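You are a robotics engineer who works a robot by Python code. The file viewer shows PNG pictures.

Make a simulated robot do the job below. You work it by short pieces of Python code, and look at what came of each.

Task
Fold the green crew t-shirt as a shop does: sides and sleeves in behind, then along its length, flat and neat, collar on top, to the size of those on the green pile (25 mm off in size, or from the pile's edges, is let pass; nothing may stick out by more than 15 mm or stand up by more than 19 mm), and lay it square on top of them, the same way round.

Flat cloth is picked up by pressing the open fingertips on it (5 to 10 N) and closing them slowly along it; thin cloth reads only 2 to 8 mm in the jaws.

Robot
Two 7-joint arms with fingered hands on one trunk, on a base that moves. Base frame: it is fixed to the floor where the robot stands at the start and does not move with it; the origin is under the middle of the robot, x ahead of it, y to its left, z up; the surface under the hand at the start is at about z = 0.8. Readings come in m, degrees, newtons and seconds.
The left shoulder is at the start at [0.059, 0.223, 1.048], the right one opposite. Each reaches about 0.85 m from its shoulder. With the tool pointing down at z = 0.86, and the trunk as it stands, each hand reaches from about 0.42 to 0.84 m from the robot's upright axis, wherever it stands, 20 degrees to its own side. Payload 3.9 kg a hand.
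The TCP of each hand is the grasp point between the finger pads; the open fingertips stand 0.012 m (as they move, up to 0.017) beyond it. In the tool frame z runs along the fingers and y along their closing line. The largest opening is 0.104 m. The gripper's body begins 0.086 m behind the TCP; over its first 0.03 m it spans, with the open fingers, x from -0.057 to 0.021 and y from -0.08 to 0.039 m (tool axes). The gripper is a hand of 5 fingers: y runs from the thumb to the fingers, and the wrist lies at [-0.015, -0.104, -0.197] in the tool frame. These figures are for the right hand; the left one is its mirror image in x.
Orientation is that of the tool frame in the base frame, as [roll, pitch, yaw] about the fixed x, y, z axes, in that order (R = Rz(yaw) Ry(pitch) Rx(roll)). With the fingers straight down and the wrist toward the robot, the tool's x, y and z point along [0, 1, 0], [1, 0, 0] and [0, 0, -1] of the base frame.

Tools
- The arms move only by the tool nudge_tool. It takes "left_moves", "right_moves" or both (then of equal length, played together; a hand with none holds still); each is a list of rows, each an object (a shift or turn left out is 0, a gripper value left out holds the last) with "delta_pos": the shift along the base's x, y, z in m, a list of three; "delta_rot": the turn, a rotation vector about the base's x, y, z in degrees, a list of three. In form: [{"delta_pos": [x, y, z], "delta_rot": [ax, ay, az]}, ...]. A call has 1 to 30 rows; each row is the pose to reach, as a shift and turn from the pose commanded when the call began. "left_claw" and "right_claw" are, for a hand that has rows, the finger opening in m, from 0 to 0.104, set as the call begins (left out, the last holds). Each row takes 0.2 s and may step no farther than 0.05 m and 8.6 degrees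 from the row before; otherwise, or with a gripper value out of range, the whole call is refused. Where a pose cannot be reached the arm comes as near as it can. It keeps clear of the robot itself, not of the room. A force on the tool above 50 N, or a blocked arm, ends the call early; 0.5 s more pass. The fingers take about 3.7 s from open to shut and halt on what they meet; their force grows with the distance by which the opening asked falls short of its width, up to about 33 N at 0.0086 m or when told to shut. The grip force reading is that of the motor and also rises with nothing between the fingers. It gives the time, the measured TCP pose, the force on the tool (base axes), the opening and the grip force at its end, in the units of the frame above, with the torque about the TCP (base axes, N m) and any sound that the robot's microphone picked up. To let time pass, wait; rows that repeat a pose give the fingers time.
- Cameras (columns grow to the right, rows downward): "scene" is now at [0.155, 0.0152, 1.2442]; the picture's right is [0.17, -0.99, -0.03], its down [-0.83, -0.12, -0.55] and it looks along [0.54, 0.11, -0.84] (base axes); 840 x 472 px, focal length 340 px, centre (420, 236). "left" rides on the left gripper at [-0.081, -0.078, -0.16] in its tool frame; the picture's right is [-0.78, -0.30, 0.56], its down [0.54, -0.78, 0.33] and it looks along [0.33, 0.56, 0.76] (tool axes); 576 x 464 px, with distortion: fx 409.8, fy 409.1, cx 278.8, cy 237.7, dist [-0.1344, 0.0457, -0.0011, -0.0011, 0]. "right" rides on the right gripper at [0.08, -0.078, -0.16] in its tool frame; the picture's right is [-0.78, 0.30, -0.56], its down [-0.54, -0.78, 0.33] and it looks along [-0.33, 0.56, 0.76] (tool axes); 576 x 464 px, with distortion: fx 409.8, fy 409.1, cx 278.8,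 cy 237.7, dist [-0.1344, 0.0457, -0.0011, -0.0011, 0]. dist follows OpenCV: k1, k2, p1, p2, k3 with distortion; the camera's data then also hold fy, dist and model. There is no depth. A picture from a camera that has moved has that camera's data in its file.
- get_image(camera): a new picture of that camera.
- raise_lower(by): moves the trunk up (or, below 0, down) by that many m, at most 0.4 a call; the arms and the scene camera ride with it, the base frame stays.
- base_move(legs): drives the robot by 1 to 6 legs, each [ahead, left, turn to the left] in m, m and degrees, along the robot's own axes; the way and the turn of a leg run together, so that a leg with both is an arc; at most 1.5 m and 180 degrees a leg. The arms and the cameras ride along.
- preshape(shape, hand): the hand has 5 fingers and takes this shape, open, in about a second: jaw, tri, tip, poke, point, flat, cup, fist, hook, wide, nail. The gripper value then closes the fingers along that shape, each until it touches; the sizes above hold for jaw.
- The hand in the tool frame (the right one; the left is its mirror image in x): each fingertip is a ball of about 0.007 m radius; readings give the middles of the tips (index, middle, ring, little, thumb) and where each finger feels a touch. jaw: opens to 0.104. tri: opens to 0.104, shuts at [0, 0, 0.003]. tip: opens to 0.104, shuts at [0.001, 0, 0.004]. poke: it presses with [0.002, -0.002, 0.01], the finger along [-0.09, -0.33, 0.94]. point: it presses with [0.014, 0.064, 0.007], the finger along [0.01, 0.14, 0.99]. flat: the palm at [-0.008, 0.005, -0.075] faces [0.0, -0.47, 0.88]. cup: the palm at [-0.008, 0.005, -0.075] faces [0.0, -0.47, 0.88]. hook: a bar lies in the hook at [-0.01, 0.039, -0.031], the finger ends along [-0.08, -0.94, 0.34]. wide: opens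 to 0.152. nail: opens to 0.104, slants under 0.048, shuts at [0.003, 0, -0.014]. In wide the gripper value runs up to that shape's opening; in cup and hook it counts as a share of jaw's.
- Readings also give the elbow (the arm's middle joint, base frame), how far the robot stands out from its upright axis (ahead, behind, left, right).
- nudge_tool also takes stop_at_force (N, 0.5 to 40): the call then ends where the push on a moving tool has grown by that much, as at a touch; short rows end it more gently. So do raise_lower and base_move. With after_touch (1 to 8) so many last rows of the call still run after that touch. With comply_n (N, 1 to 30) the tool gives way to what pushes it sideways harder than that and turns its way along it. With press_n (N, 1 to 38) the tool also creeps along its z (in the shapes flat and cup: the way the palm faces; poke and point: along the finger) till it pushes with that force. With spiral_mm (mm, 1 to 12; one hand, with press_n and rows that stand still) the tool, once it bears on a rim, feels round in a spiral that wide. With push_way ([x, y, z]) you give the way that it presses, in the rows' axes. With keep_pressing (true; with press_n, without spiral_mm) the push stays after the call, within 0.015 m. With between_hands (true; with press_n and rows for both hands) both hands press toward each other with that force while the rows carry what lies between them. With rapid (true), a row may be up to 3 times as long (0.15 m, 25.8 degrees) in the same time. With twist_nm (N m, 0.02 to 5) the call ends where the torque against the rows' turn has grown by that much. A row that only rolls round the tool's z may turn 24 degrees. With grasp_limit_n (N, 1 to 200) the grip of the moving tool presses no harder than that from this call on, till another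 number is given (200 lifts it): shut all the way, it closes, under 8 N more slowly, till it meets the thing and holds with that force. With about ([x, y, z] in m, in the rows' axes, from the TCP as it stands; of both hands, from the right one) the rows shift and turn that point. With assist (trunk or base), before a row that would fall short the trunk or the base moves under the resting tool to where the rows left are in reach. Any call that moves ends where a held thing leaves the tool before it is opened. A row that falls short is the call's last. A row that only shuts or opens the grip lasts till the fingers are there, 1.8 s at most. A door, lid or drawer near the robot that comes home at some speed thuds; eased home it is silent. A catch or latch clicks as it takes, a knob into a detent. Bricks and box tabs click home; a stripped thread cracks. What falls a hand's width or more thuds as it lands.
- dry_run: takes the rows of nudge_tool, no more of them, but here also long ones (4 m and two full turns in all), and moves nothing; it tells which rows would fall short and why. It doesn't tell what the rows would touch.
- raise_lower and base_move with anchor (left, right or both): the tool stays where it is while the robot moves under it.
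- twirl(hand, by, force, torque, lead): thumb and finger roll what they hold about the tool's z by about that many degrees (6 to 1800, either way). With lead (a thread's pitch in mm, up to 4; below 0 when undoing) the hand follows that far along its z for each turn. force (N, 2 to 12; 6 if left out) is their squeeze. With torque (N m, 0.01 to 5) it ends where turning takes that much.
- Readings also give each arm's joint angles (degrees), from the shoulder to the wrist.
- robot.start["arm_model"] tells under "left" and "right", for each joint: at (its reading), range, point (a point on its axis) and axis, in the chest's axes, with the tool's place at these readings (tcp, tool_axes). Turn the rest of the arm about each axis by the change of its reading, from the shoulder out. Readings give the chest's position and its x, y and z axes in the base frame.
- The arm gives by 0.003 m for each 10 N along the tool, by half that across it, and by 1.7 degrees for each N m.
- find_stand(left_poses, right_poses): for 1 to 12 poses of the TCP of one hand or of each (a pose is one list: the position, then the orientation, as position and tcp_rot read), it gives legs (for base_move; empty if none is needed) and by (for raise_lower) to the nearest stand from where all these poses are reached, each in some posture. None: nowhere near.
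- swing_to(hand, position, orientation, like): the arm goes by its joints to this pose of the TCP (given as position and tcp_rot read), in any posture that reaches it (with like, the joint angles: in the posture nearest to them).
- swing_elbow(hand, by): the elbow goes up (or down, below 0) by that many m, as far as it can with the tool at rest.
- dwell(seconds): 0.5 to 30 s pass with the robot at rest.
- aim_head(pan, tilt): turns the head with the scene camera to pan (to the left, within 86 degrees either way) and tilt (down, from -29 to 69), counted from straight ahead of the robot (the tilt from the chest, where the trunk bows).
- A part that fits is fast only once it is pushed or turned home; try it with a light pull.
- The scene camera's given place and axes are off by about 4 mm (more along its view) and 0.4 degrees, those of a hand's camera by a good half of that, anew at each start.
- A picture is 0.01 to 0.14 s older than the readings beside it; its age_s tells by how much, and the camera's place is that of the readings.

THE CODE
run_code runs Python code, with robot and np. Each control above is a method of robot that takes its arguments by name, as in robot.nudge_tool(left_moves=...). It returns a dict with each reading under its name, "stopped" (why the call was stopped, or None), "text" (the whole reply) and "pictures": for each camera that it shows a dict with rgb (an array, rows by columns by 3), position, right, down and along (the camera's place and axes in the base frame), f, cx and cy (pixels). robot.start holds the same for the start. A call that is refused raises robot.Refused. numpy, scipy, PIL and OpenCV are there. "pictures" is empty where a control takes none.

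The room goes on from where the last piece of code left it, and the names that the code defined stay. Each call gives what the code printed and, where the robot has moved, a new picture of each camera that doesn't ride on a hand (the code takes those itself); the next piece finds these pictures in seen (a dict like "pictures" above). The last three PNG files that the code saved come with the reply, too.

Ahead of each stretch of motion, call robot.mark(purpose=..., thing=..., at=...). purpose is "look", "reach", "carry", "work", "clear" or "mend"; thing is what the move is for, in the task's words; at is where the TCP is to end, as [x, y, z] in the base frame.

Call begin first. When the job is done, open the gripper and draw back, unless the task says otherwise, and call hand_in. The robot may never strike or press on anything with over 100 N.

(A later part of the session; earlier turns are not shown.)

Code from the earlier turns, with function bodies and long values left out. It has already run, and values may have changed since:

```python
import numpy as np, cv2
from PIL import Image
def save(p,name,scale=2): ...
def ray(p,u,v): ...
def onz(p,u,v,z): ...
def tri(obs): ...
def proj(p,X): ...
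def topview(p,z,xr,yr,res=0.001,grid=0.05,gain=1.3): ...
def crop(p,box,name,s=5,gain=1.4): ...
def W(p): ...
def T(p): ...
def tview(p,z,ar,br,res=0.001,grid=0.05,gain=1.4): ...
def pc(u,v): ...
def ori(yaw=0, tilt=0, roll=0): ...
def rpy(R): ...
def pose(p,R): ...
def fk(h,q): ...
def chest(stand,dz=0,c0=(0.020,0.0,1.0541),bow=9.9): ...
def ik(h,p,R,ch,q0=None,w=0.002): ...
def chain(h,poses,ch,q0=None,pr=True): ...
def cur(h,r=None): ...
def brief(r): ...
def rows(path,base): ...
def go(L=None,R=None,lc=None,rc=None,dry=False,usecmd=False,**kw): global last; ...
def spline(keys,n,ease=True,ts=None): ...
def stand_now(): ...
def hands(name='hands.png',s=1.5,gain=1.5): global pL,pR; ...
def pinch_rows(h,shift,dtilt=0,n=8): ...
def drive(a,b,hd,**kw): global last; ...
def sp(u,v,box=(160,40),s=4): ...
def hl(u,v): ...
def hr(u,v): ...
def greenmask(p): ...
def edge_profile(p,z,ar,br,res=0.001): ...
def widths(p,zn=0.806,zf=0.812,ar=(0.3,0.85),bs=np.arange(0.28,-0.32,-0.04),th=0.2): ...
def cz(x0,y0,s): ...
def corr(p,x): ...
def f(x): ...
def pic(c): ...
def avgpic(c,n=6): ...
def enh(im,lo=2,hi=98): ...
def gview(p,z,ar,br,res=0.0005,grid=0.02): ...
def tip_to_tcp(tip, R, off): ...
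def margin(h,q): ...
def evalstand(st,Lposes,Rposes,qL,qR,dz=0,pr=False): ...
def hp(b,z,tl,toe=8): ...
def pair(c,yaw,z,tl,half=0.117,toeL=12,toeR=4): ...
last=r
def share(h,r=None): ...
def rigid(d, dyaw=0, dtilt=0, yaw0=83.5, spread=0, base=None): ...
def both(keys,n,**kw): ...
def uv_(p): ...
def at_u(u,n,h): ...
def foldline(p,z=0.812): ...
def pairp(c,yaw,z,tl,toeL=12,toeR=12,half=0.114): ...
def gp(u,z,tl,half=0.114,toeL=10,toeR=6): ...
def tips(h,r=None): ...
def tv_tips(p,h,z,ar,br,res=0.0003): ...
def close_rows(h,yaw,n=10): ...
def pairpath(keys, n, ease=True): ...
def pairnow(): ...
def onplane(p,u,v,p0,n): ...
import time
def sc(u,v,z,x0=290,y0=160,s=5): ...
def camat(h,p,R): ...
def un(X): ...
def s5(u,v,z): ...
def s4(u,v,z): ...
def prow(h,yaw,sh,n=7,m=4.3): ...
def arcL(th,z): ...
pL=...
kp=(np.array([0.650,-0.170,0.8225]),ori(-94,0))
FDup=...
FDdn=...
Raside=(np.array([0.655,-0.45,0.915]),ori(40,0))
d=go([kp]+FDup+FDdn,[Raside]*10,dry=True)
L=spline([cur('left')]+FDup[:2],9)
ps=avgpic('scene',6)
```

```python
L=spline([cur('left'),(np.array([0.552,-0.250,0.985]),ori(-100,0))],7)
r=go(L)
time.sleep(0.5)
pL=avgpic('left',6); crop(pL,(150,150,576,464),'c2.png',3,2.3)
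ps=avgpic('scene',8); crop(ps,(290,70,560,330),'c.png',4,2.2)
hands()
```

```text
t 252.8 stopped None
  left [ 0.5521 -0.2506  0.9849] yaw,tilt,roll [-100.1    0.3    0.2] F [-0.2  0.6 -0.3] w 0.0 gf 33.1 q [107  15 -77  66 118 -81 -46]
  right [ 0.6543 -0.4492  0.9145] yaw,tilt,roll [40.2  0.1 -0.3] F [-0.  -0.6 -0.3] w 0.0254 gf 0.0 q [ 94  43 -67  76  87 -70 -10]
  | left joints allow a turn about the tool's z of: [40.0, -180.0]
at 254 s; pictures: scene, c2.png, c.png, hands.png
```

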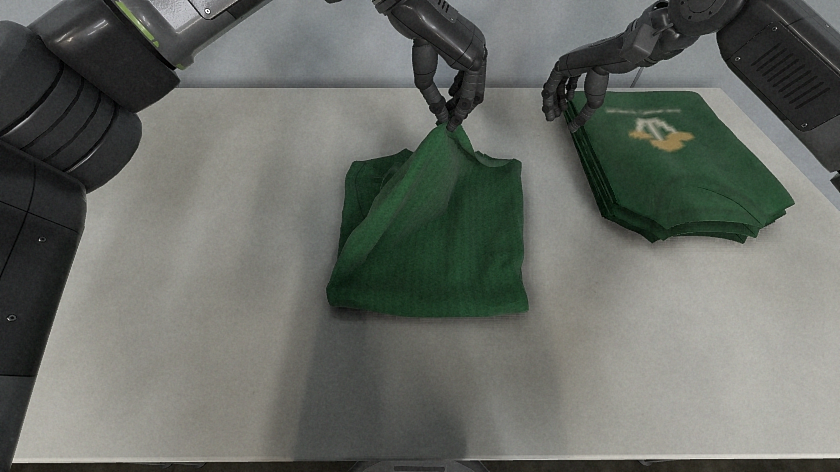

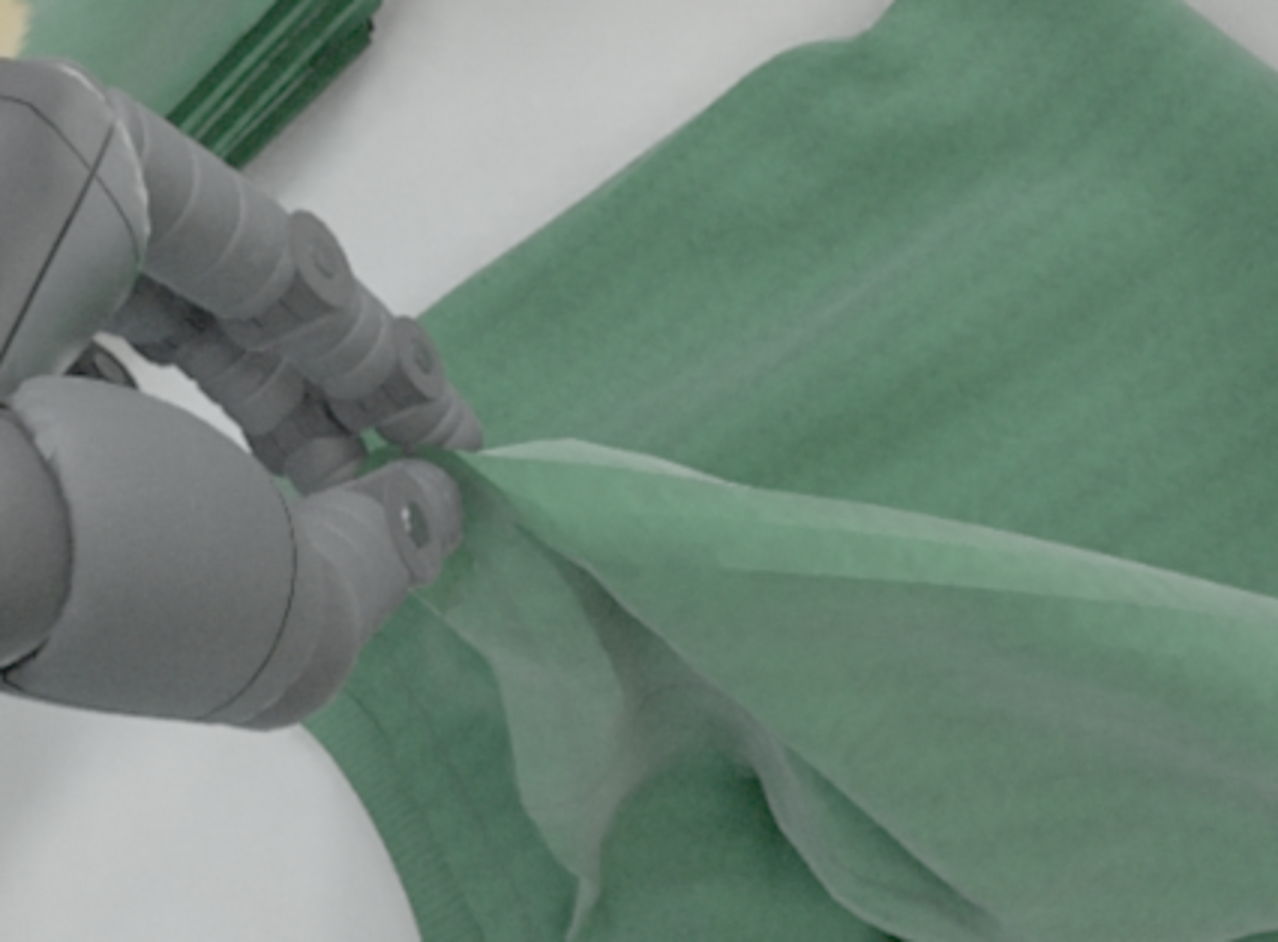

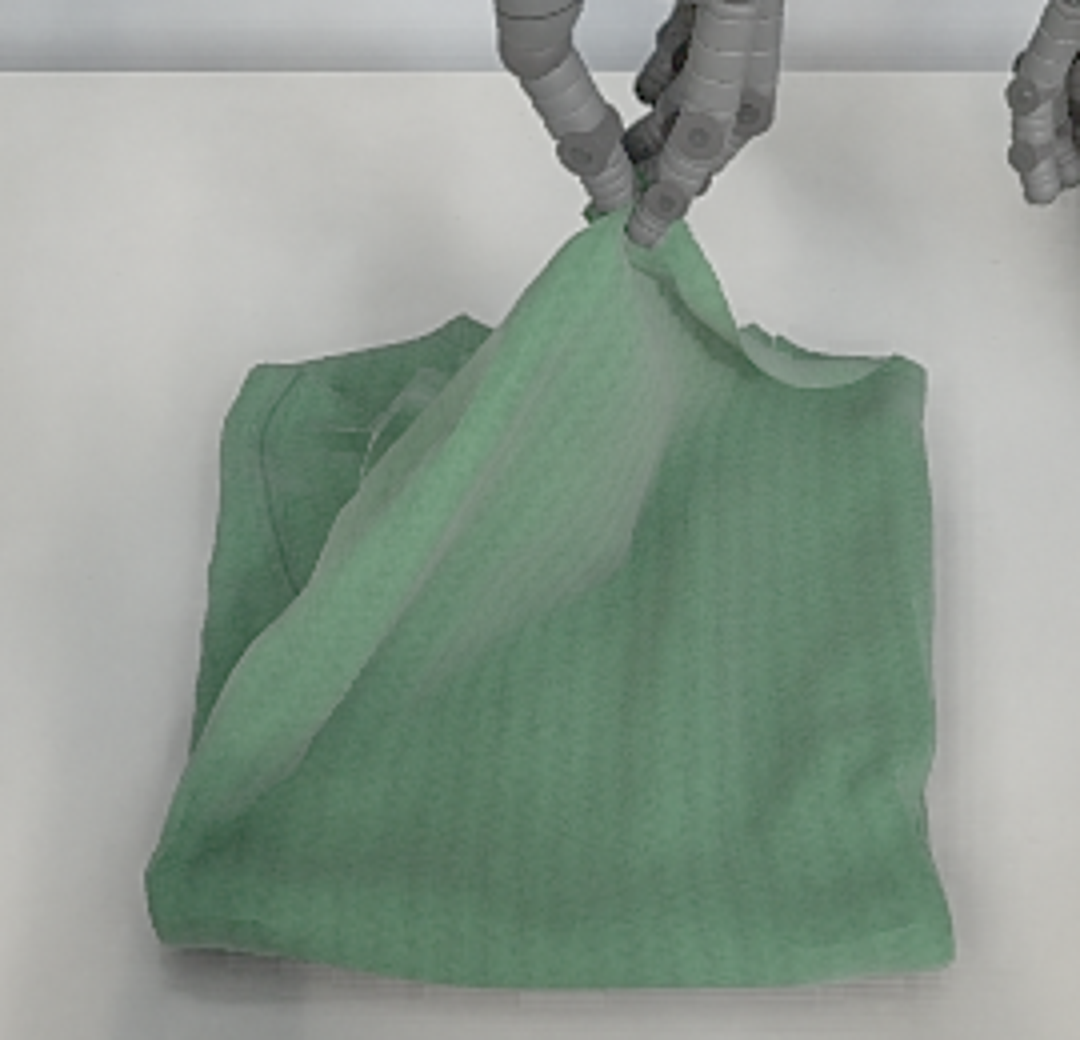

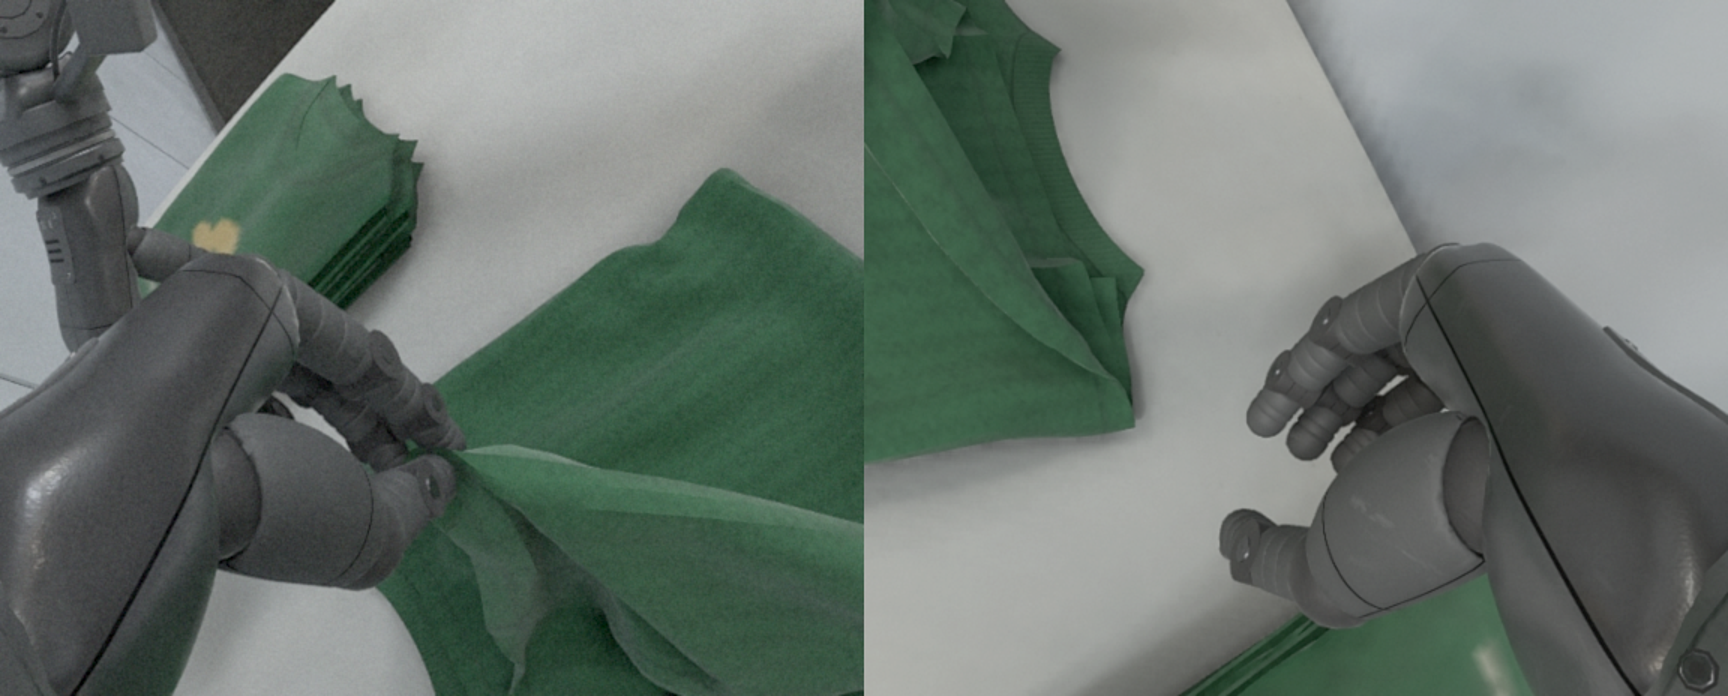

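```python
ks=[(np.array([0.584,-0.245,0.952]),ori(-98,0)),(np.array([0.615,-0.224,0.917]),ori(-96,0)),(np.array([0.640,-0.192,0.882]),ori(-93,0)),(np.array([0.654,-0.160,0.853]),ori(-91,0)),(np.array([0.658,-0.133,0.841]),ori(-90,0))]
L=spline([cur('left')]+ks,18)
r=go(L)
time.sleep(0.3)
hands()
ps=avgpic('scene',8); crop(ps,(290,110,560,330),'c.png',5,2.1)
Image.fromarray(tview(ps,0.812,(0.32,0.76),(-0.46,0.02),0.0005,0.05,2.0)).save('tv2.png')
```

```text
t 258.2 stopped None
  left [ 0.6579 -0.1328  0.8408] yaw,tilt,roll [-90.1  -0.1  -0.4] F [-0.5  0.2  0.1] w 0.0 gf 33.2 q [ 95  17 -78  42 113 -79 -68]
  right [ 0.6544 -0.4491  0.9146] yaw,tilt,roll [40.2  0.1 -0.3] F [-0.2 -0.7 -0.3] w 0.0254 gf 0.0 q [ 94  43 -67  76  87 -70 -10]
  | left joints allow a turn about the tool's z of: [10.0, -180.0]
at 258 s; pictures: scene, hands.png, c.png, tv2.png
```

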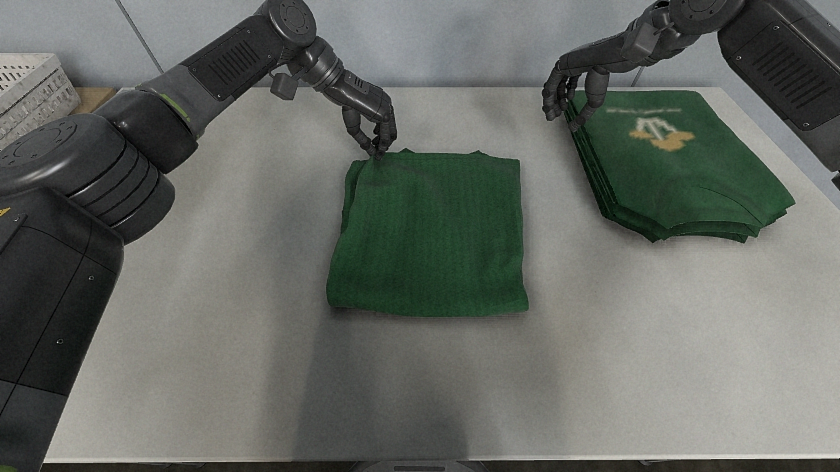

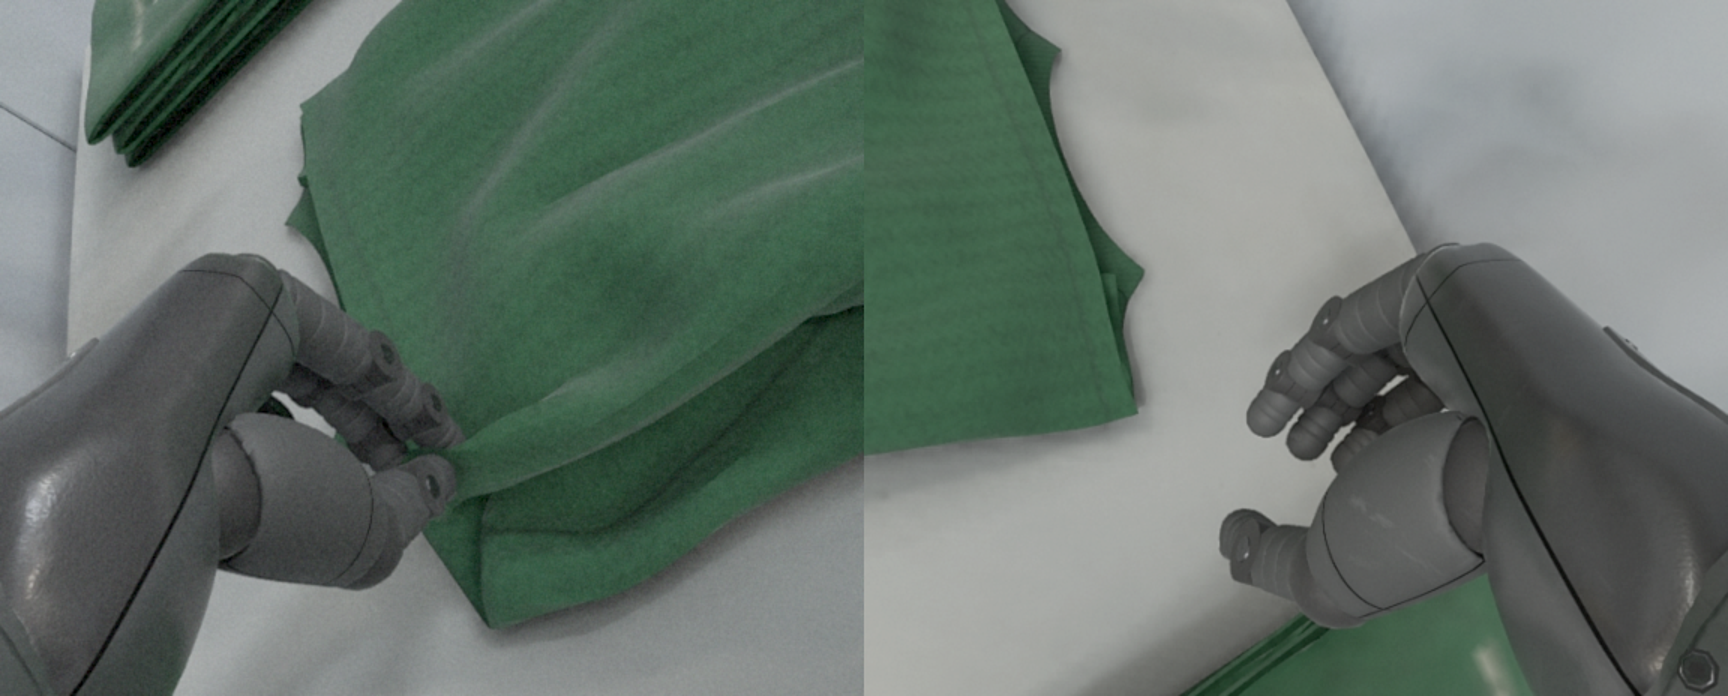

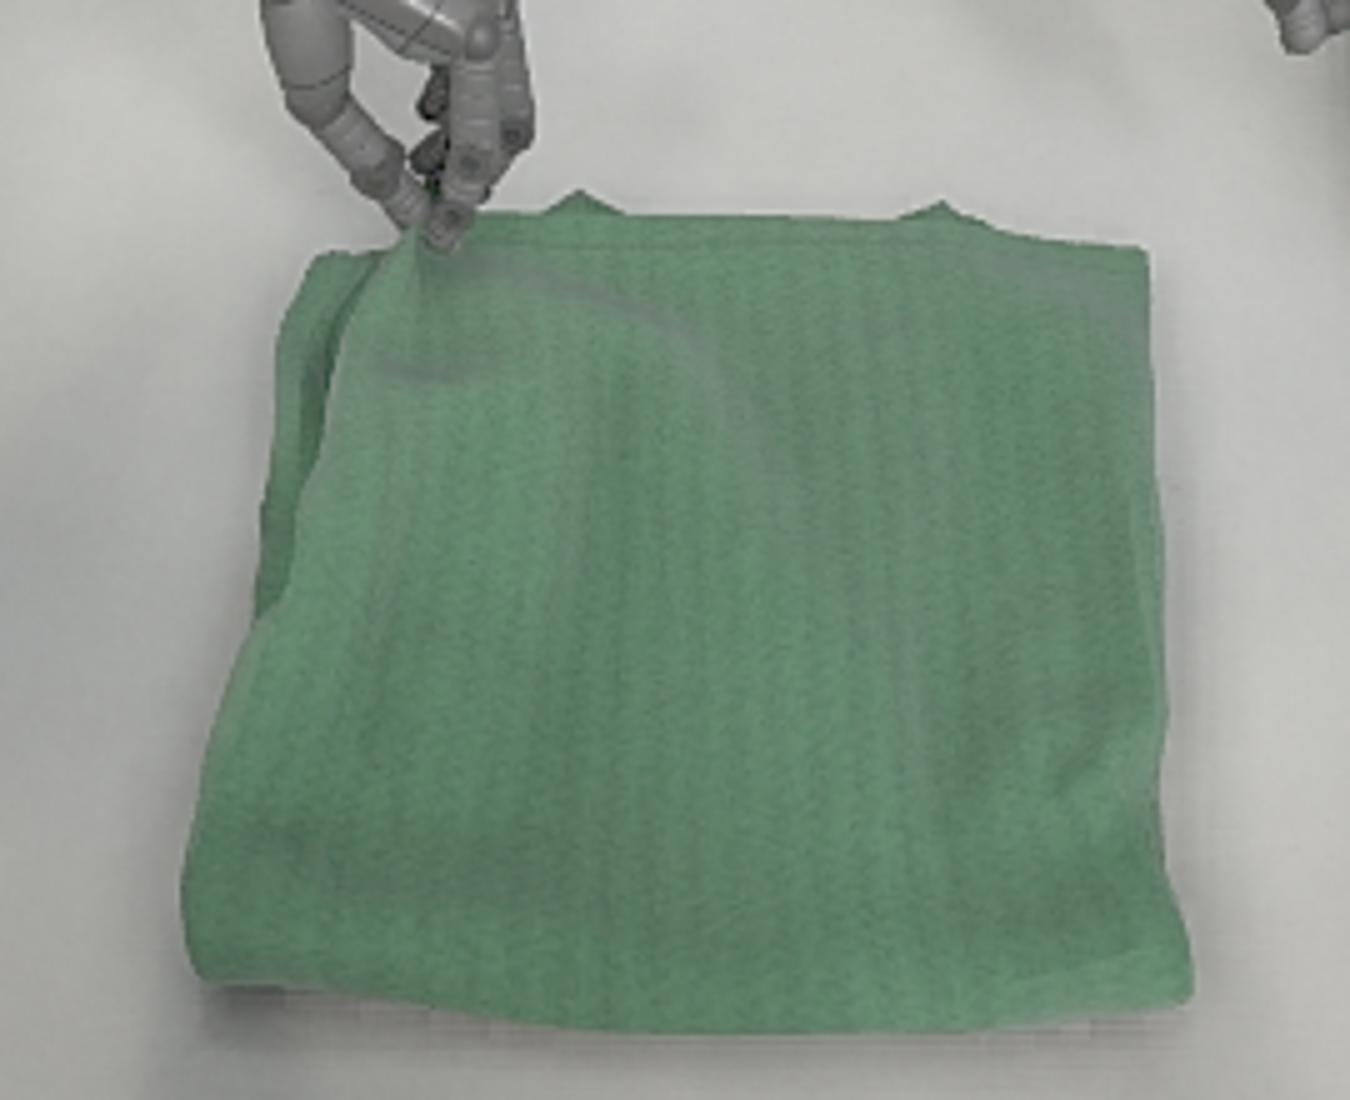

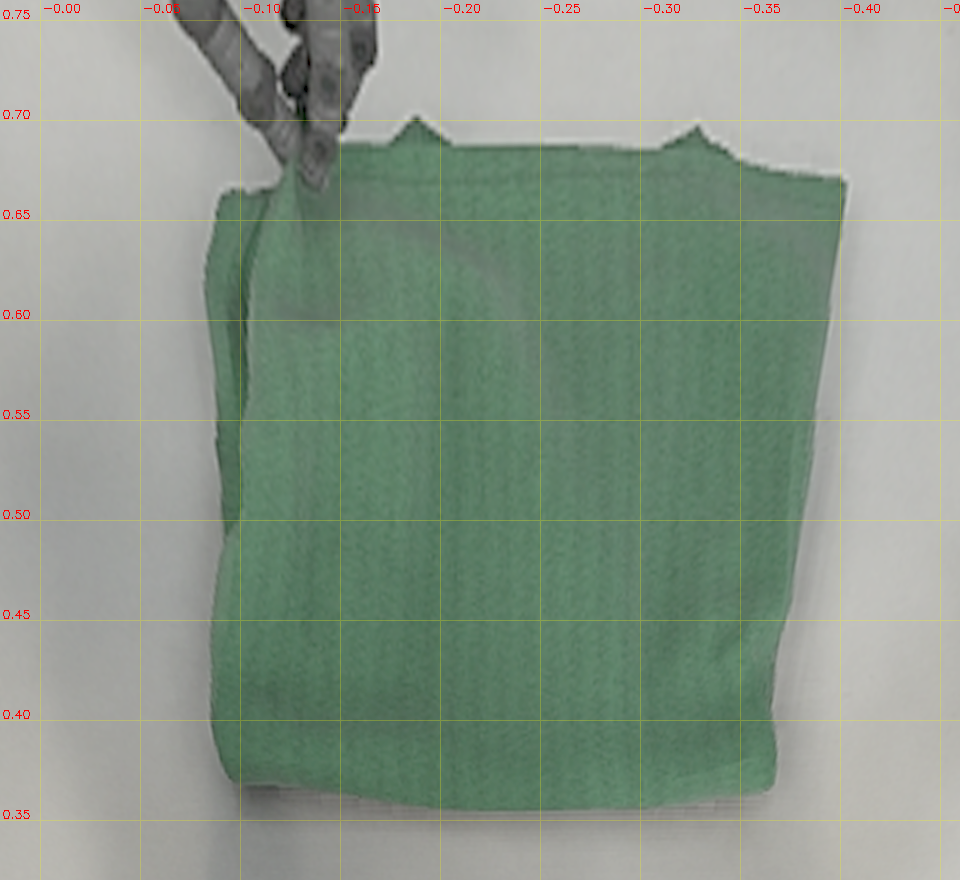

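```python
L=spline([cur('left'),(np.array([0.657,-0.105,0.838]),ori(-88,0))],7)
r=go(L)
time.sleep(0.3)
hands()
ps=avgpic('scene',8)
Image.fromarray(tview(ps,0.808,(0.32,0.76),(-0.46,0.02),0.0005,0.05,2.0)).save('tv2.png')
pR=avgpic('right',6)
Image.fromarray(tview(pR,0.806,(0.54,0.74),(-0.46,-0.20),0.0003,0.02,2.0)).save('tv.png')
```

```text
t 260.3 stopped None
  left [ 0.6574 -0.1046  0.8383] yaw,tilt,roll [-88.3  -0.2   0. ] F [-0.1  0.   0.1] w 0.0 gf 33.3 q [ 94  21 -77  45 112 -78 -67]
  right [ 0.6545 -0.4489  0.9146] yaw,tilt,roll [40.2  0.1 -0.3] F [-0.2 -0.6 -0.5] w 0.0254 gf 0.0 q [ 94  43 -67  76  87 -70 -10]
  | left joints allow a turn about the tool's z of: [10.0, -190.0]
at 266 s; pictures: scene, hands.png, tv2.png, tv.png
```

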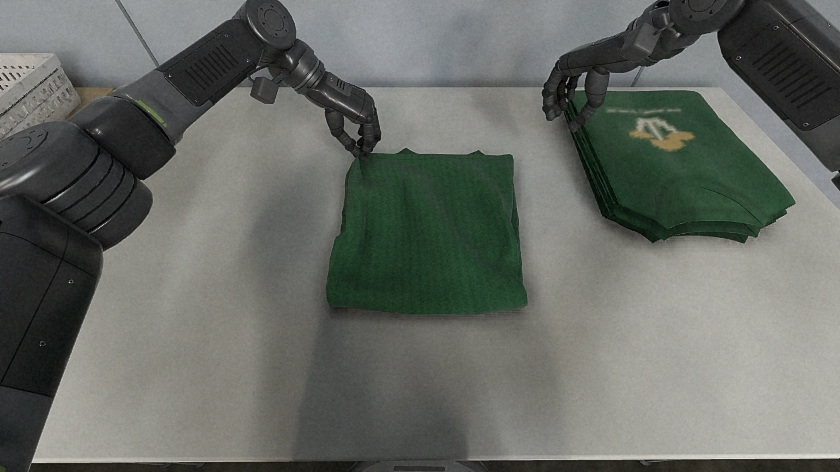

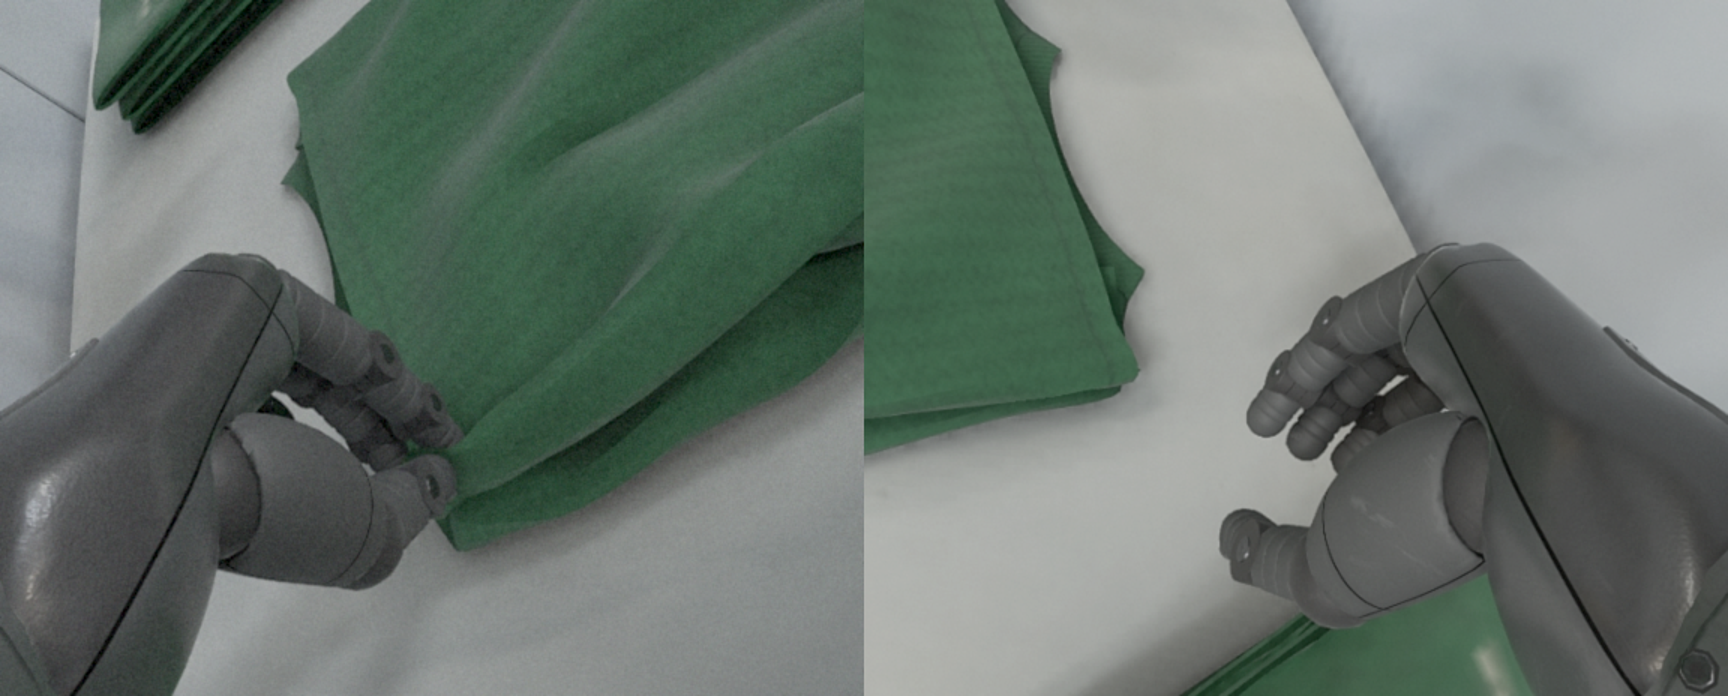

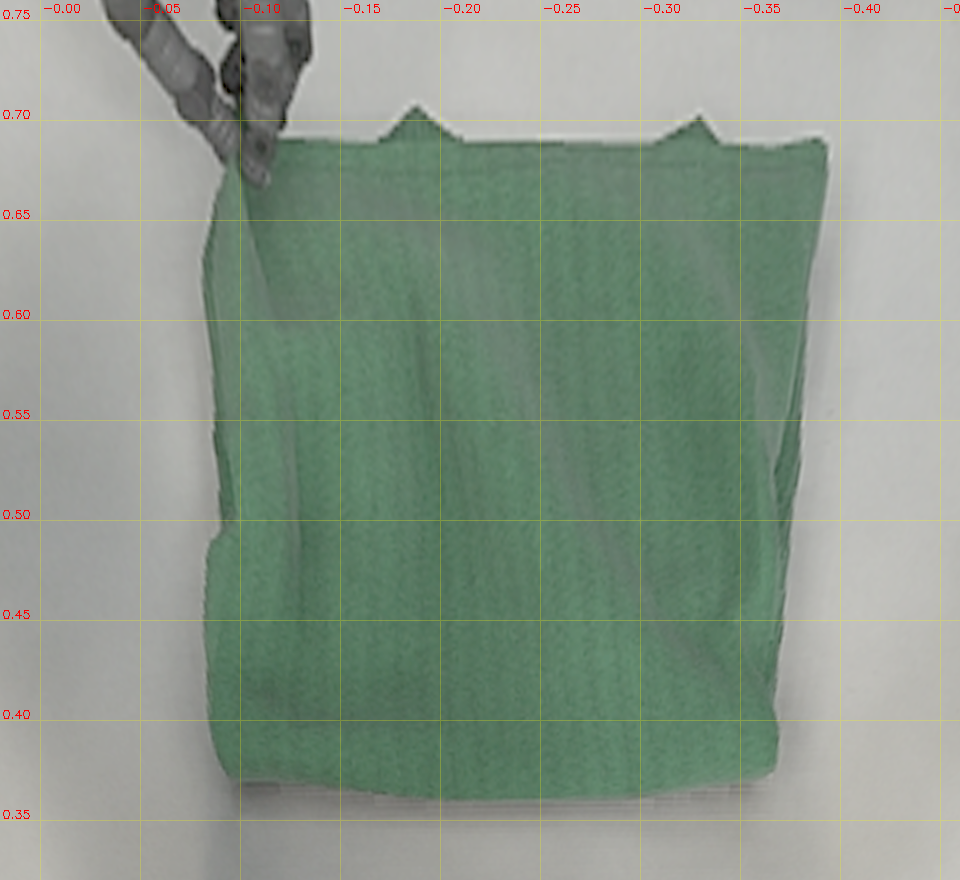

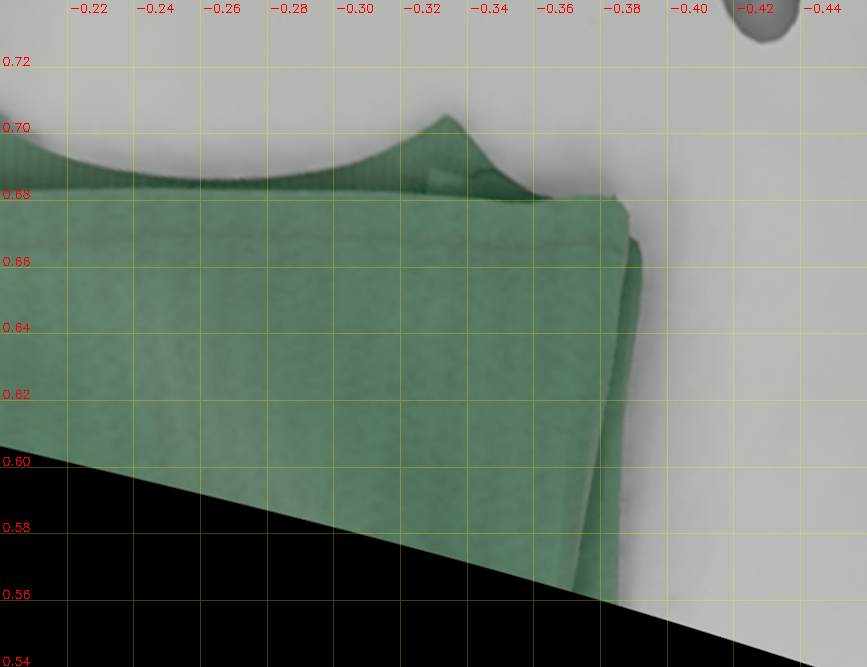

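```python
pl,Rl=cur('left')
L=[(pl+[0,0.003,0.0],Rl),(pl+[0,0.006,0.001],Rl),(pl+[0,0.008,0.005],Rl),(pl+[0,0.008,0.015],Rl)]
hl_=(np.array([0.660,-0.117,0.865]),ori(-5,-7)); hr_=(np.array([0.662,-0.360,0.865]),ori(5,-7))
L+=spline([L[-1],(np.array([0.658,-0.10,0.878]),ori(-68,0)),(np.array([0.66,-0.11,0.885]),ori(-30,-4)),hl_],14)
R=[cur('right')]*4+spline([cur('right'),(np.array([0.66,-0.40,0.90]),ori(20,-4)),hr_],14)
d=go(L,R,dry=True)
if 'every row' in d['text']:
    robot.mark(purpose="reach",thing="shoulder corners of the folded green t-shirt",at=[float(x) for x in W([0.662,-0.36,0.815])])
    r=go(L,R,0.044,0.044)
    pL=avgpic('left',8);pR=avgpic('right',8);ps=avgpic('scene',10)
    a=tv_tips(pL,'left',0.808,(0.56,0.74),(-0.26,-0.04)); b=tv_tips(pR,'right',0.808,(0.56,0.74),(-0.44,-0.22))
    Image.fromarray(np.hstack([a,b])).save('tv.png')
    Image.fromarray(tview(ps,0.81,(0.32,0.76),(-0.46,0.02),0.0005,0.05,2.0)).save('tv2.png')
    hands()
```

```text
every row is in reach
left fingertips at the last pose, as now bent (base frame): [[0.679, 0.002, 0.859], [0.675, 0.019, 0.861], [0.668, 0.036, 0.865], [0.67, 0.051, 0.877], [0.669, 0.007, 0.865]]
right fingertips at the last pose, as now bent (base frame): [[0.734, -0.219, 0.859], [0.739, -0.236, 0.859], [0.745, -0.252, 0.863], [0.752, -0.265, 0.874], [0.699, -0.237, 0.865]]
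t 274.8 stopped None
  left [ 0.6596 -0.1175  0.8651] yaw,tilt,roll [-5.  -6.7  0.5] F [-0.1  0.4  0.3] w 0.0441 gf 0.1 q [ 109   25 -100   77   76  -66   52]
  right [ 0.6624 -0.3606  0.8653] yaw,tilt,roll [ 5.1 -7.2  0.1] F [-0.1 -0.8 -0.6] w 0.0433 gf 0.1 q [ 95  29 -78  77  64 -76  43]
  | left joints allow a turn about the tool's z of: [80.0, -90.0]
  | right joints allow a turn about the tool's z of: [90.0, -80.0]
at 275 s; pictures: scene, tv.png, tv2.png, hands.png
```

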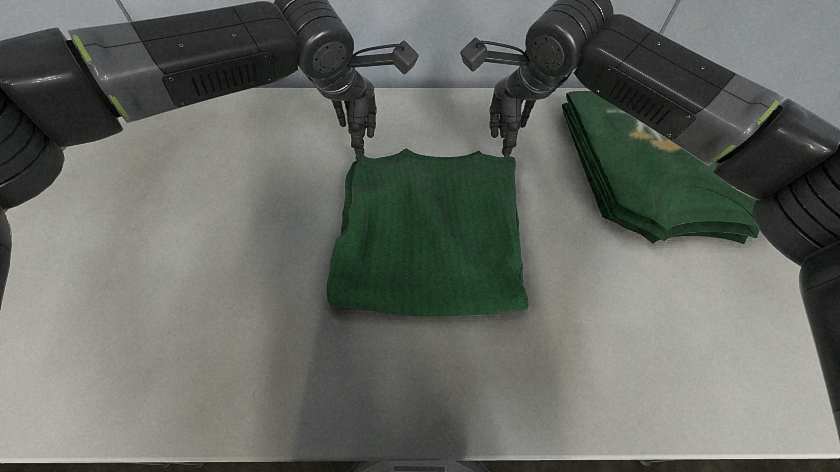

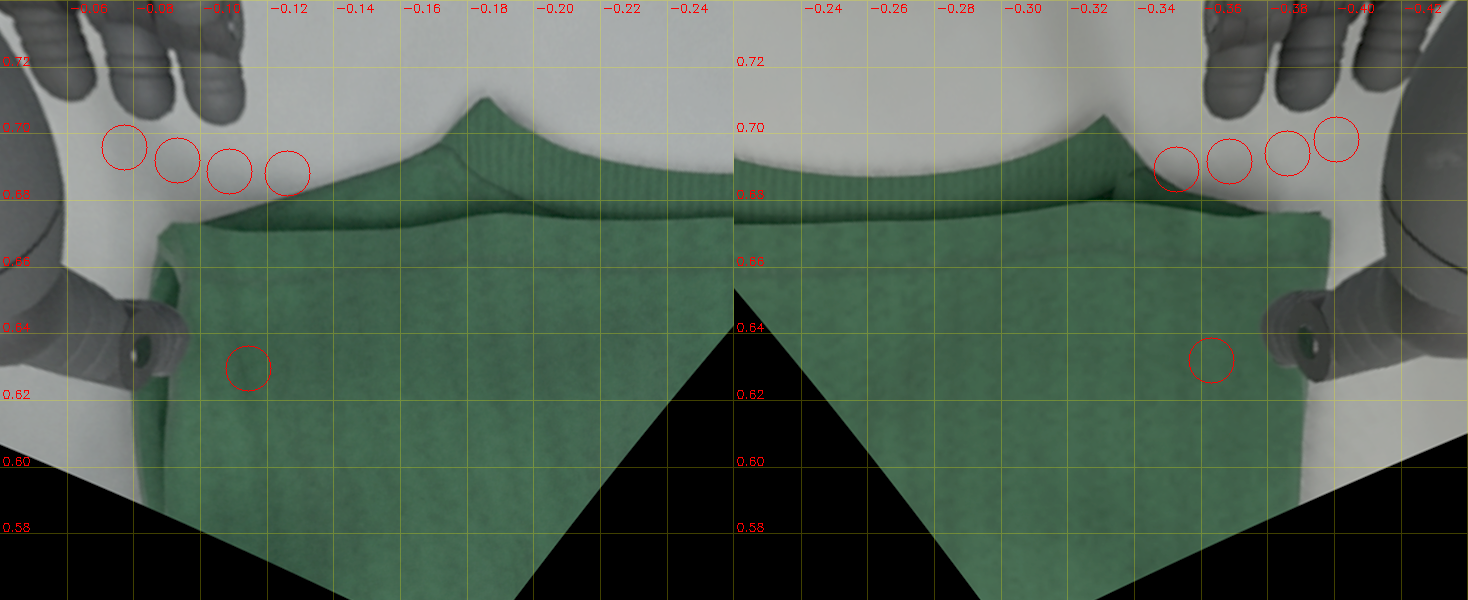

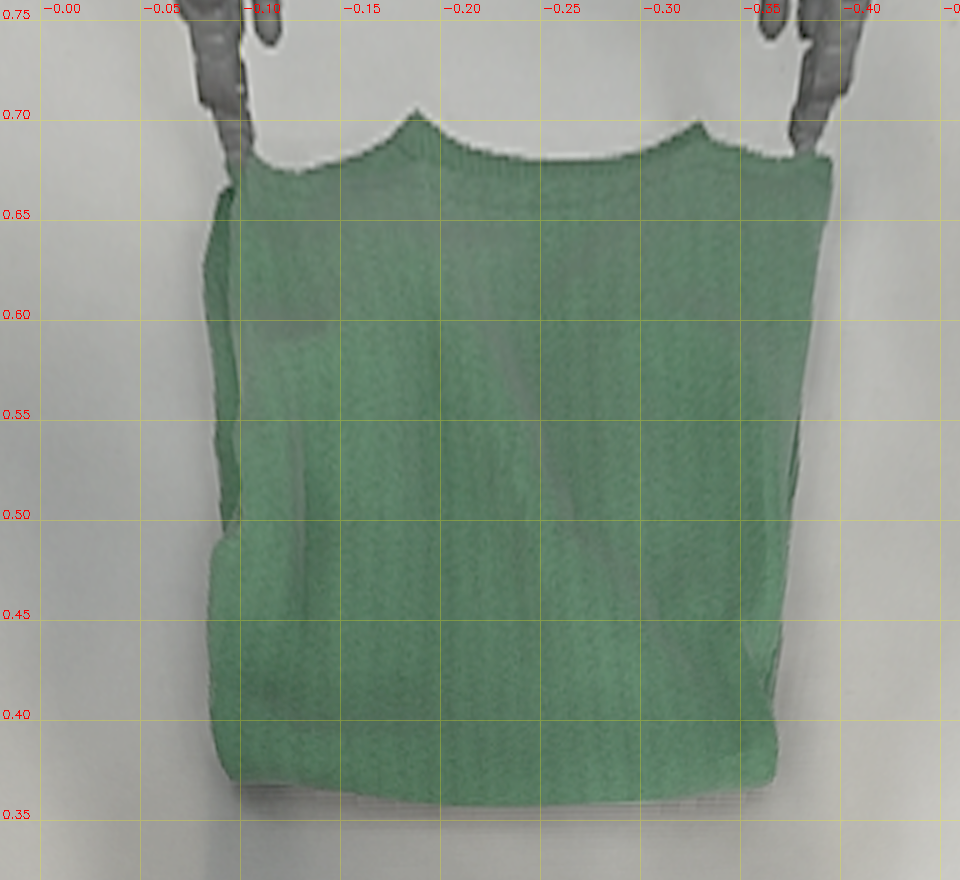

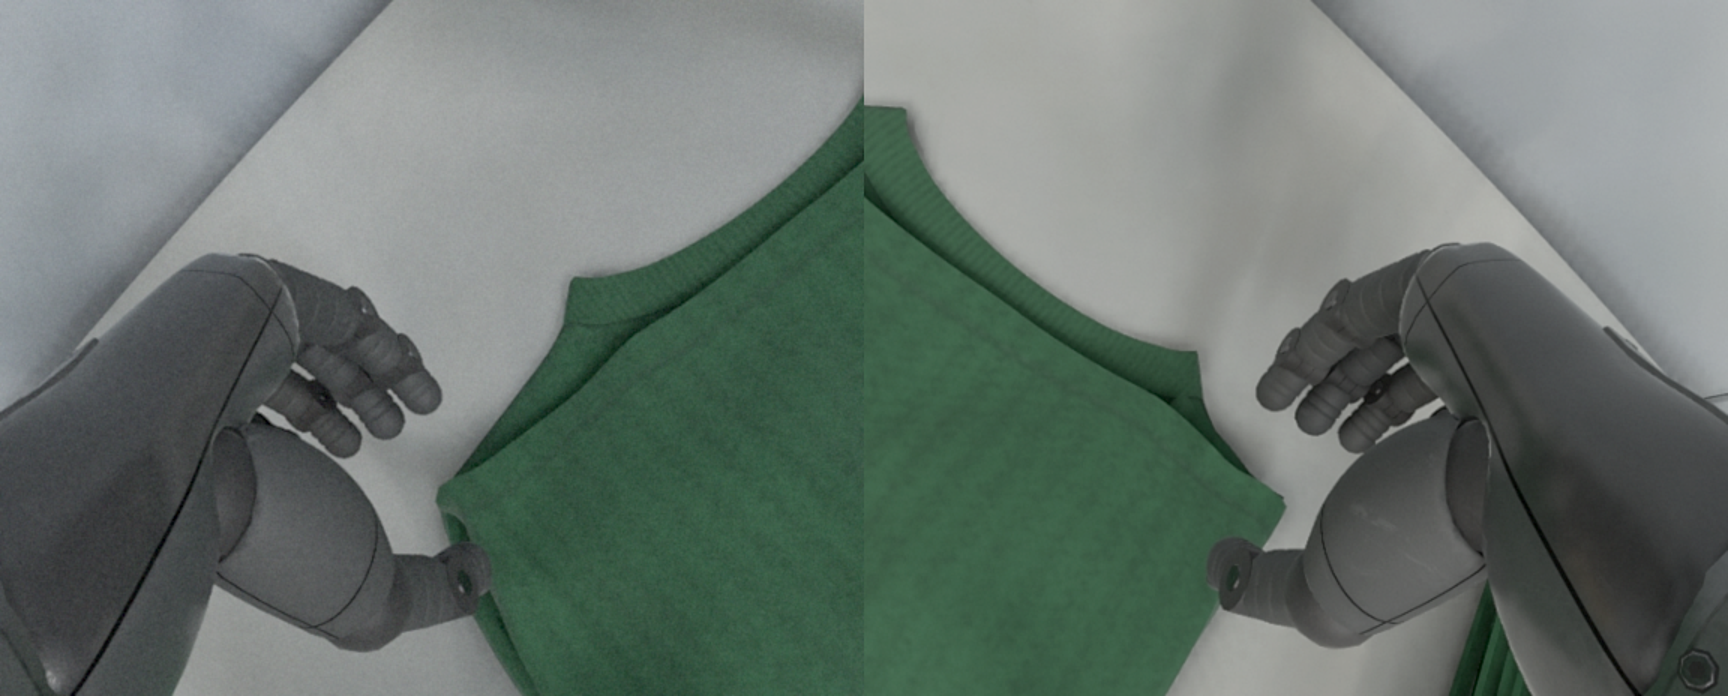

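```python
brief(last)
kl=(np.array([0.660,-0.121,0.8185]),ori(-5,-8)); kr=(np.array([0.662,-0.360,0.8185]),ori(5,-8))
L,R=both([(kl,kr)],6)
r=go(L,R)
r=go([cur('left')]*4,[cur('right')]*4,press_n=7)
share('left');share('right')
print(tips('left'),tips('right'))
hands()
```

```text
t 274.8 stopped None
  left [ 0.6596 -0.1175  0.8651] yaw,tilt,roll [-5.  -6.7  0.5] F [-0.1  0.4  0.3] w 0.0441 gf 0.1 q [ 109   25 -100   77   76  -66   52]
  right [ 0.6624 -0.3606  0.8653] yaw,tilt,roll [ 5.1 -7.2  0.1] F [-0.1 -0.8 -0.6] w 0.0433 gf 0.1 q [ 95  29 -78  77  64 -76  43]
  | left joints allow a turn about the tool's z of: [80.0, -90.0]
  | right joints allow a turn about the tool's z of: [90.0, -80.0]
t 276.3 stopped None
  left [ 0.6603 -0.1213  0.8183] yaw,tilt,roll [-4.5 -8.  -0.1] F [-0.1  0.4  0.3] w 0.0441 gf 0.0 q [ 105   24 -102   75   74  -62   53]
  right [ 0.6618 -0.3601  0.8183] yaw,tilt,roll [ 5.1 -7.8  0.1] F [-0.2 -0.4  0.2] w 0.0437 gf 0.1 q [ 91  29 -79  76  61 -73  43]
  | left joints allow a turn about the tool's z of: [80.0, -80.0]
  | right joints allow a turn about the tool's z of: [90.0, -80.0]
t 277.9 stopped None
  left [ 0.6601 -0.1213  0.8151] yaw,tilt,roll [-4.6 -7.5 -0.3] F [ 1.4 -0.4  7.2] w 0.0449 gf 0.3 q [ 104   24 -102   75   73  -61   54]
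  right [ 0.6617 -0.3598  0.8155] yaw,tilt,roll [ 5.1 -7.3  0.3] F [ 0.5 -0.9  7.1] w 0.0437 gf 0.1 q [ 90  29 -79  76  60 -72  44]
  | left_touch: [[-0.0097, 0.0312, 0.0116], -, -, -, -]
  | left joints allow a turn about the tool's z of: [80.0, -80.0]
  | right joints allow a turn about the tool's z of: [90.0, -80.0]
left tool F [-0.3  0.4 -7.3] M [-0.159 -0.105  0.025] centre of push y 0.0218
right tool F [-0.9 -0.5 -7.1] M [-0.18   0.15  -0.061] centre of push y 0.0253
[[ 0.6881 -0.1301  0.8073]
 [ 0.6889 -0.1127  0.8071]
 [ 0.692  -0.0969  0.8116]
 [ 0.696  -0.0809  0.8224]
 [ 0.6299 -0.1187  0.8157]] [[ 0.6889 -0.3506  0.8079]
 [ 0.6909 -0.3678  0.8072]
 [ 0.6932 -0.3853  0.8114]
 [ 0.6975 -0.3999  0.8232]
 [ 0.6313 -0.3623  0.8162]]
at 278 s; pictures: scene, hands.png
```

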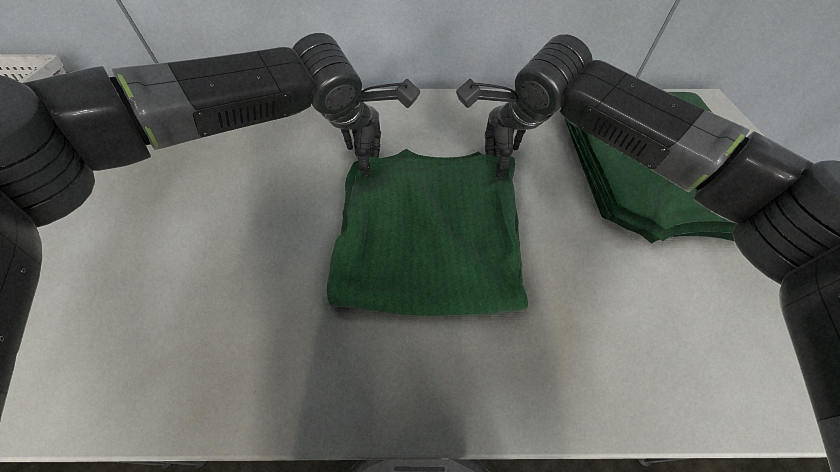

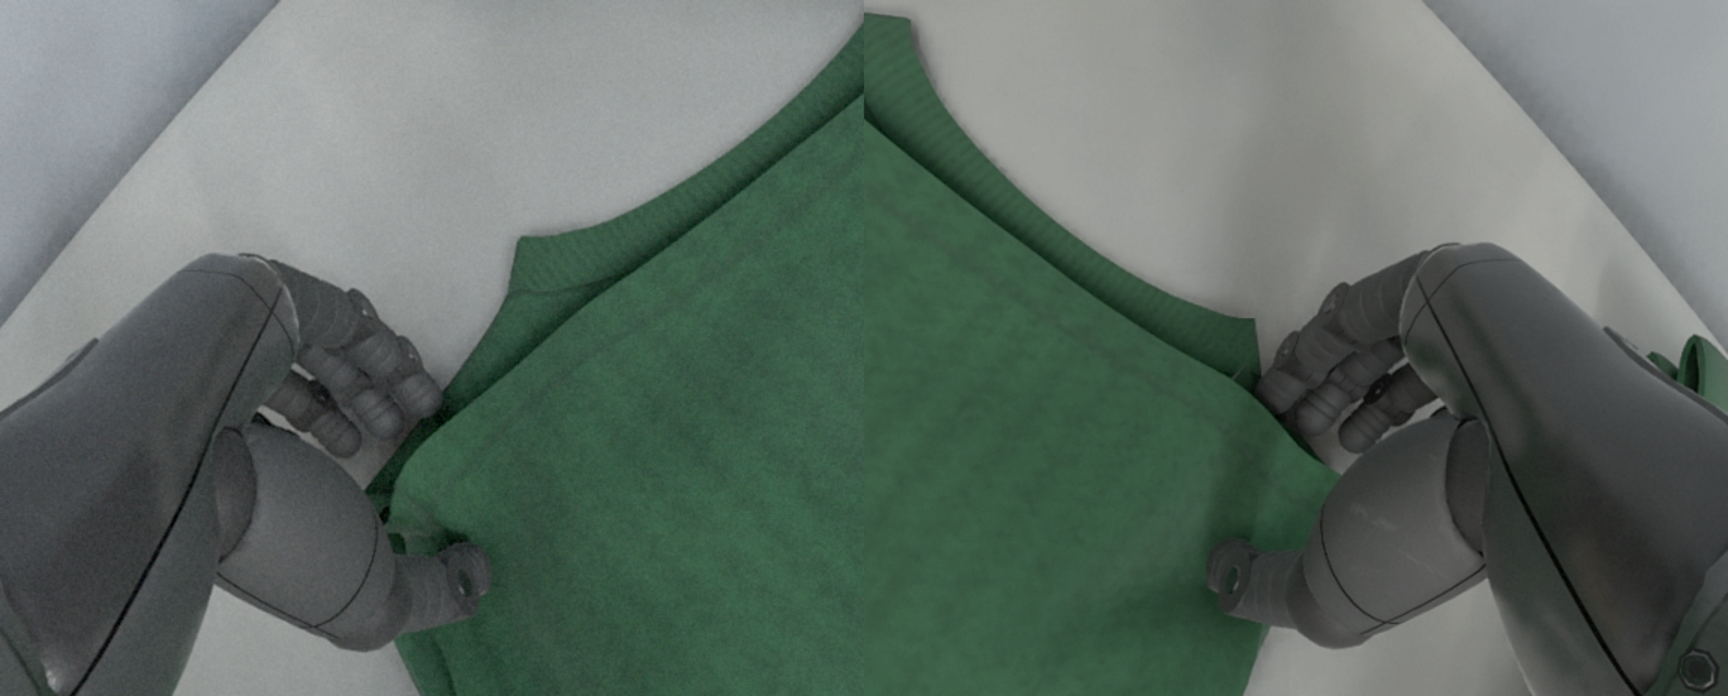

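```python
def close2(h,yaw,n=10):
    p,R=cur(h); out=[]; d=np.array([np.cos(np.radians(yaw)),np.sin(np.radians(yaw)),0])
    tl=[-5,-5.5,-6.5,-7.5,-9,-11,-13.5,-16,-17,-17]
    for i in range(n):
        f=min(1,(i+1)/7.9)
        out.append((p-d*0.021*f+[0,0,-0.001],ori(yaw,tl[i])))
    return out
r=go(close2('left',-4.8),close2('right',5.1),0.0,0.0,press_n=7)
share('left');share('right')
print(tips('left'),tips('right'))
hands()
ps=avgpic('scene',6); crop(ps,(290,110,560,330),'c.png',5,2.1)
```

```text
t 280.5 stopped None
  left [ 0.6379 -0.1197  0.8133] yaw,tilt,roll [ -4.7 -17.3  -0.1] F [-1.4 -0.4  6.2] w 0.0 gf 32.8 q [ 104   22 -100   70   82  -69   46]
  right [ 0.6398 -0.3611  0.8153] yaw,tilt,roll [  4.7 -17.5  -0.2] F [-1.  -0.3  6.5] w 0.0 gf 33.2 q [ 91  26 -78  71  68 -80  39]
  | left_touch: [[-0.0018, 0.007, 0.0125], -, -, -, -]
  | left joints allow a turn about the tool's z of: [70.0, -80.0]
  | right joints allow a turn about the tool's z of: [80.0, -70.0]
left tool F [-0.6 -3.1 -5.5] M [ 0.039 -0.085  0.016] centre of push y -0.0071
right tool F [-0.3 -2.9 -5.9] M [-0.056  0.084 -0.026] centre of push y 0.0095
[[ 0.6395 -0.1262  0.8084]
 [ 0.6432 -0.1101  0.8077]
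 [ 0.6398 -0.0924  0.8128]
 [ 0.6459 -0.0766  0.8245]
 [ 0.6245 -0.1184  0.8141]] [[ 0.6395 -0.3555  0.8106]
 [ 0.6418 -0.3713  0.8108]
 [ 0.6429 -0.389   0.8142]
 [ 0.6485 -0.4036  0.8261]
 [ 0.6227 -0.3618  0.8178]]
at 284 s; pictures: scene, hands.png, c.png
```

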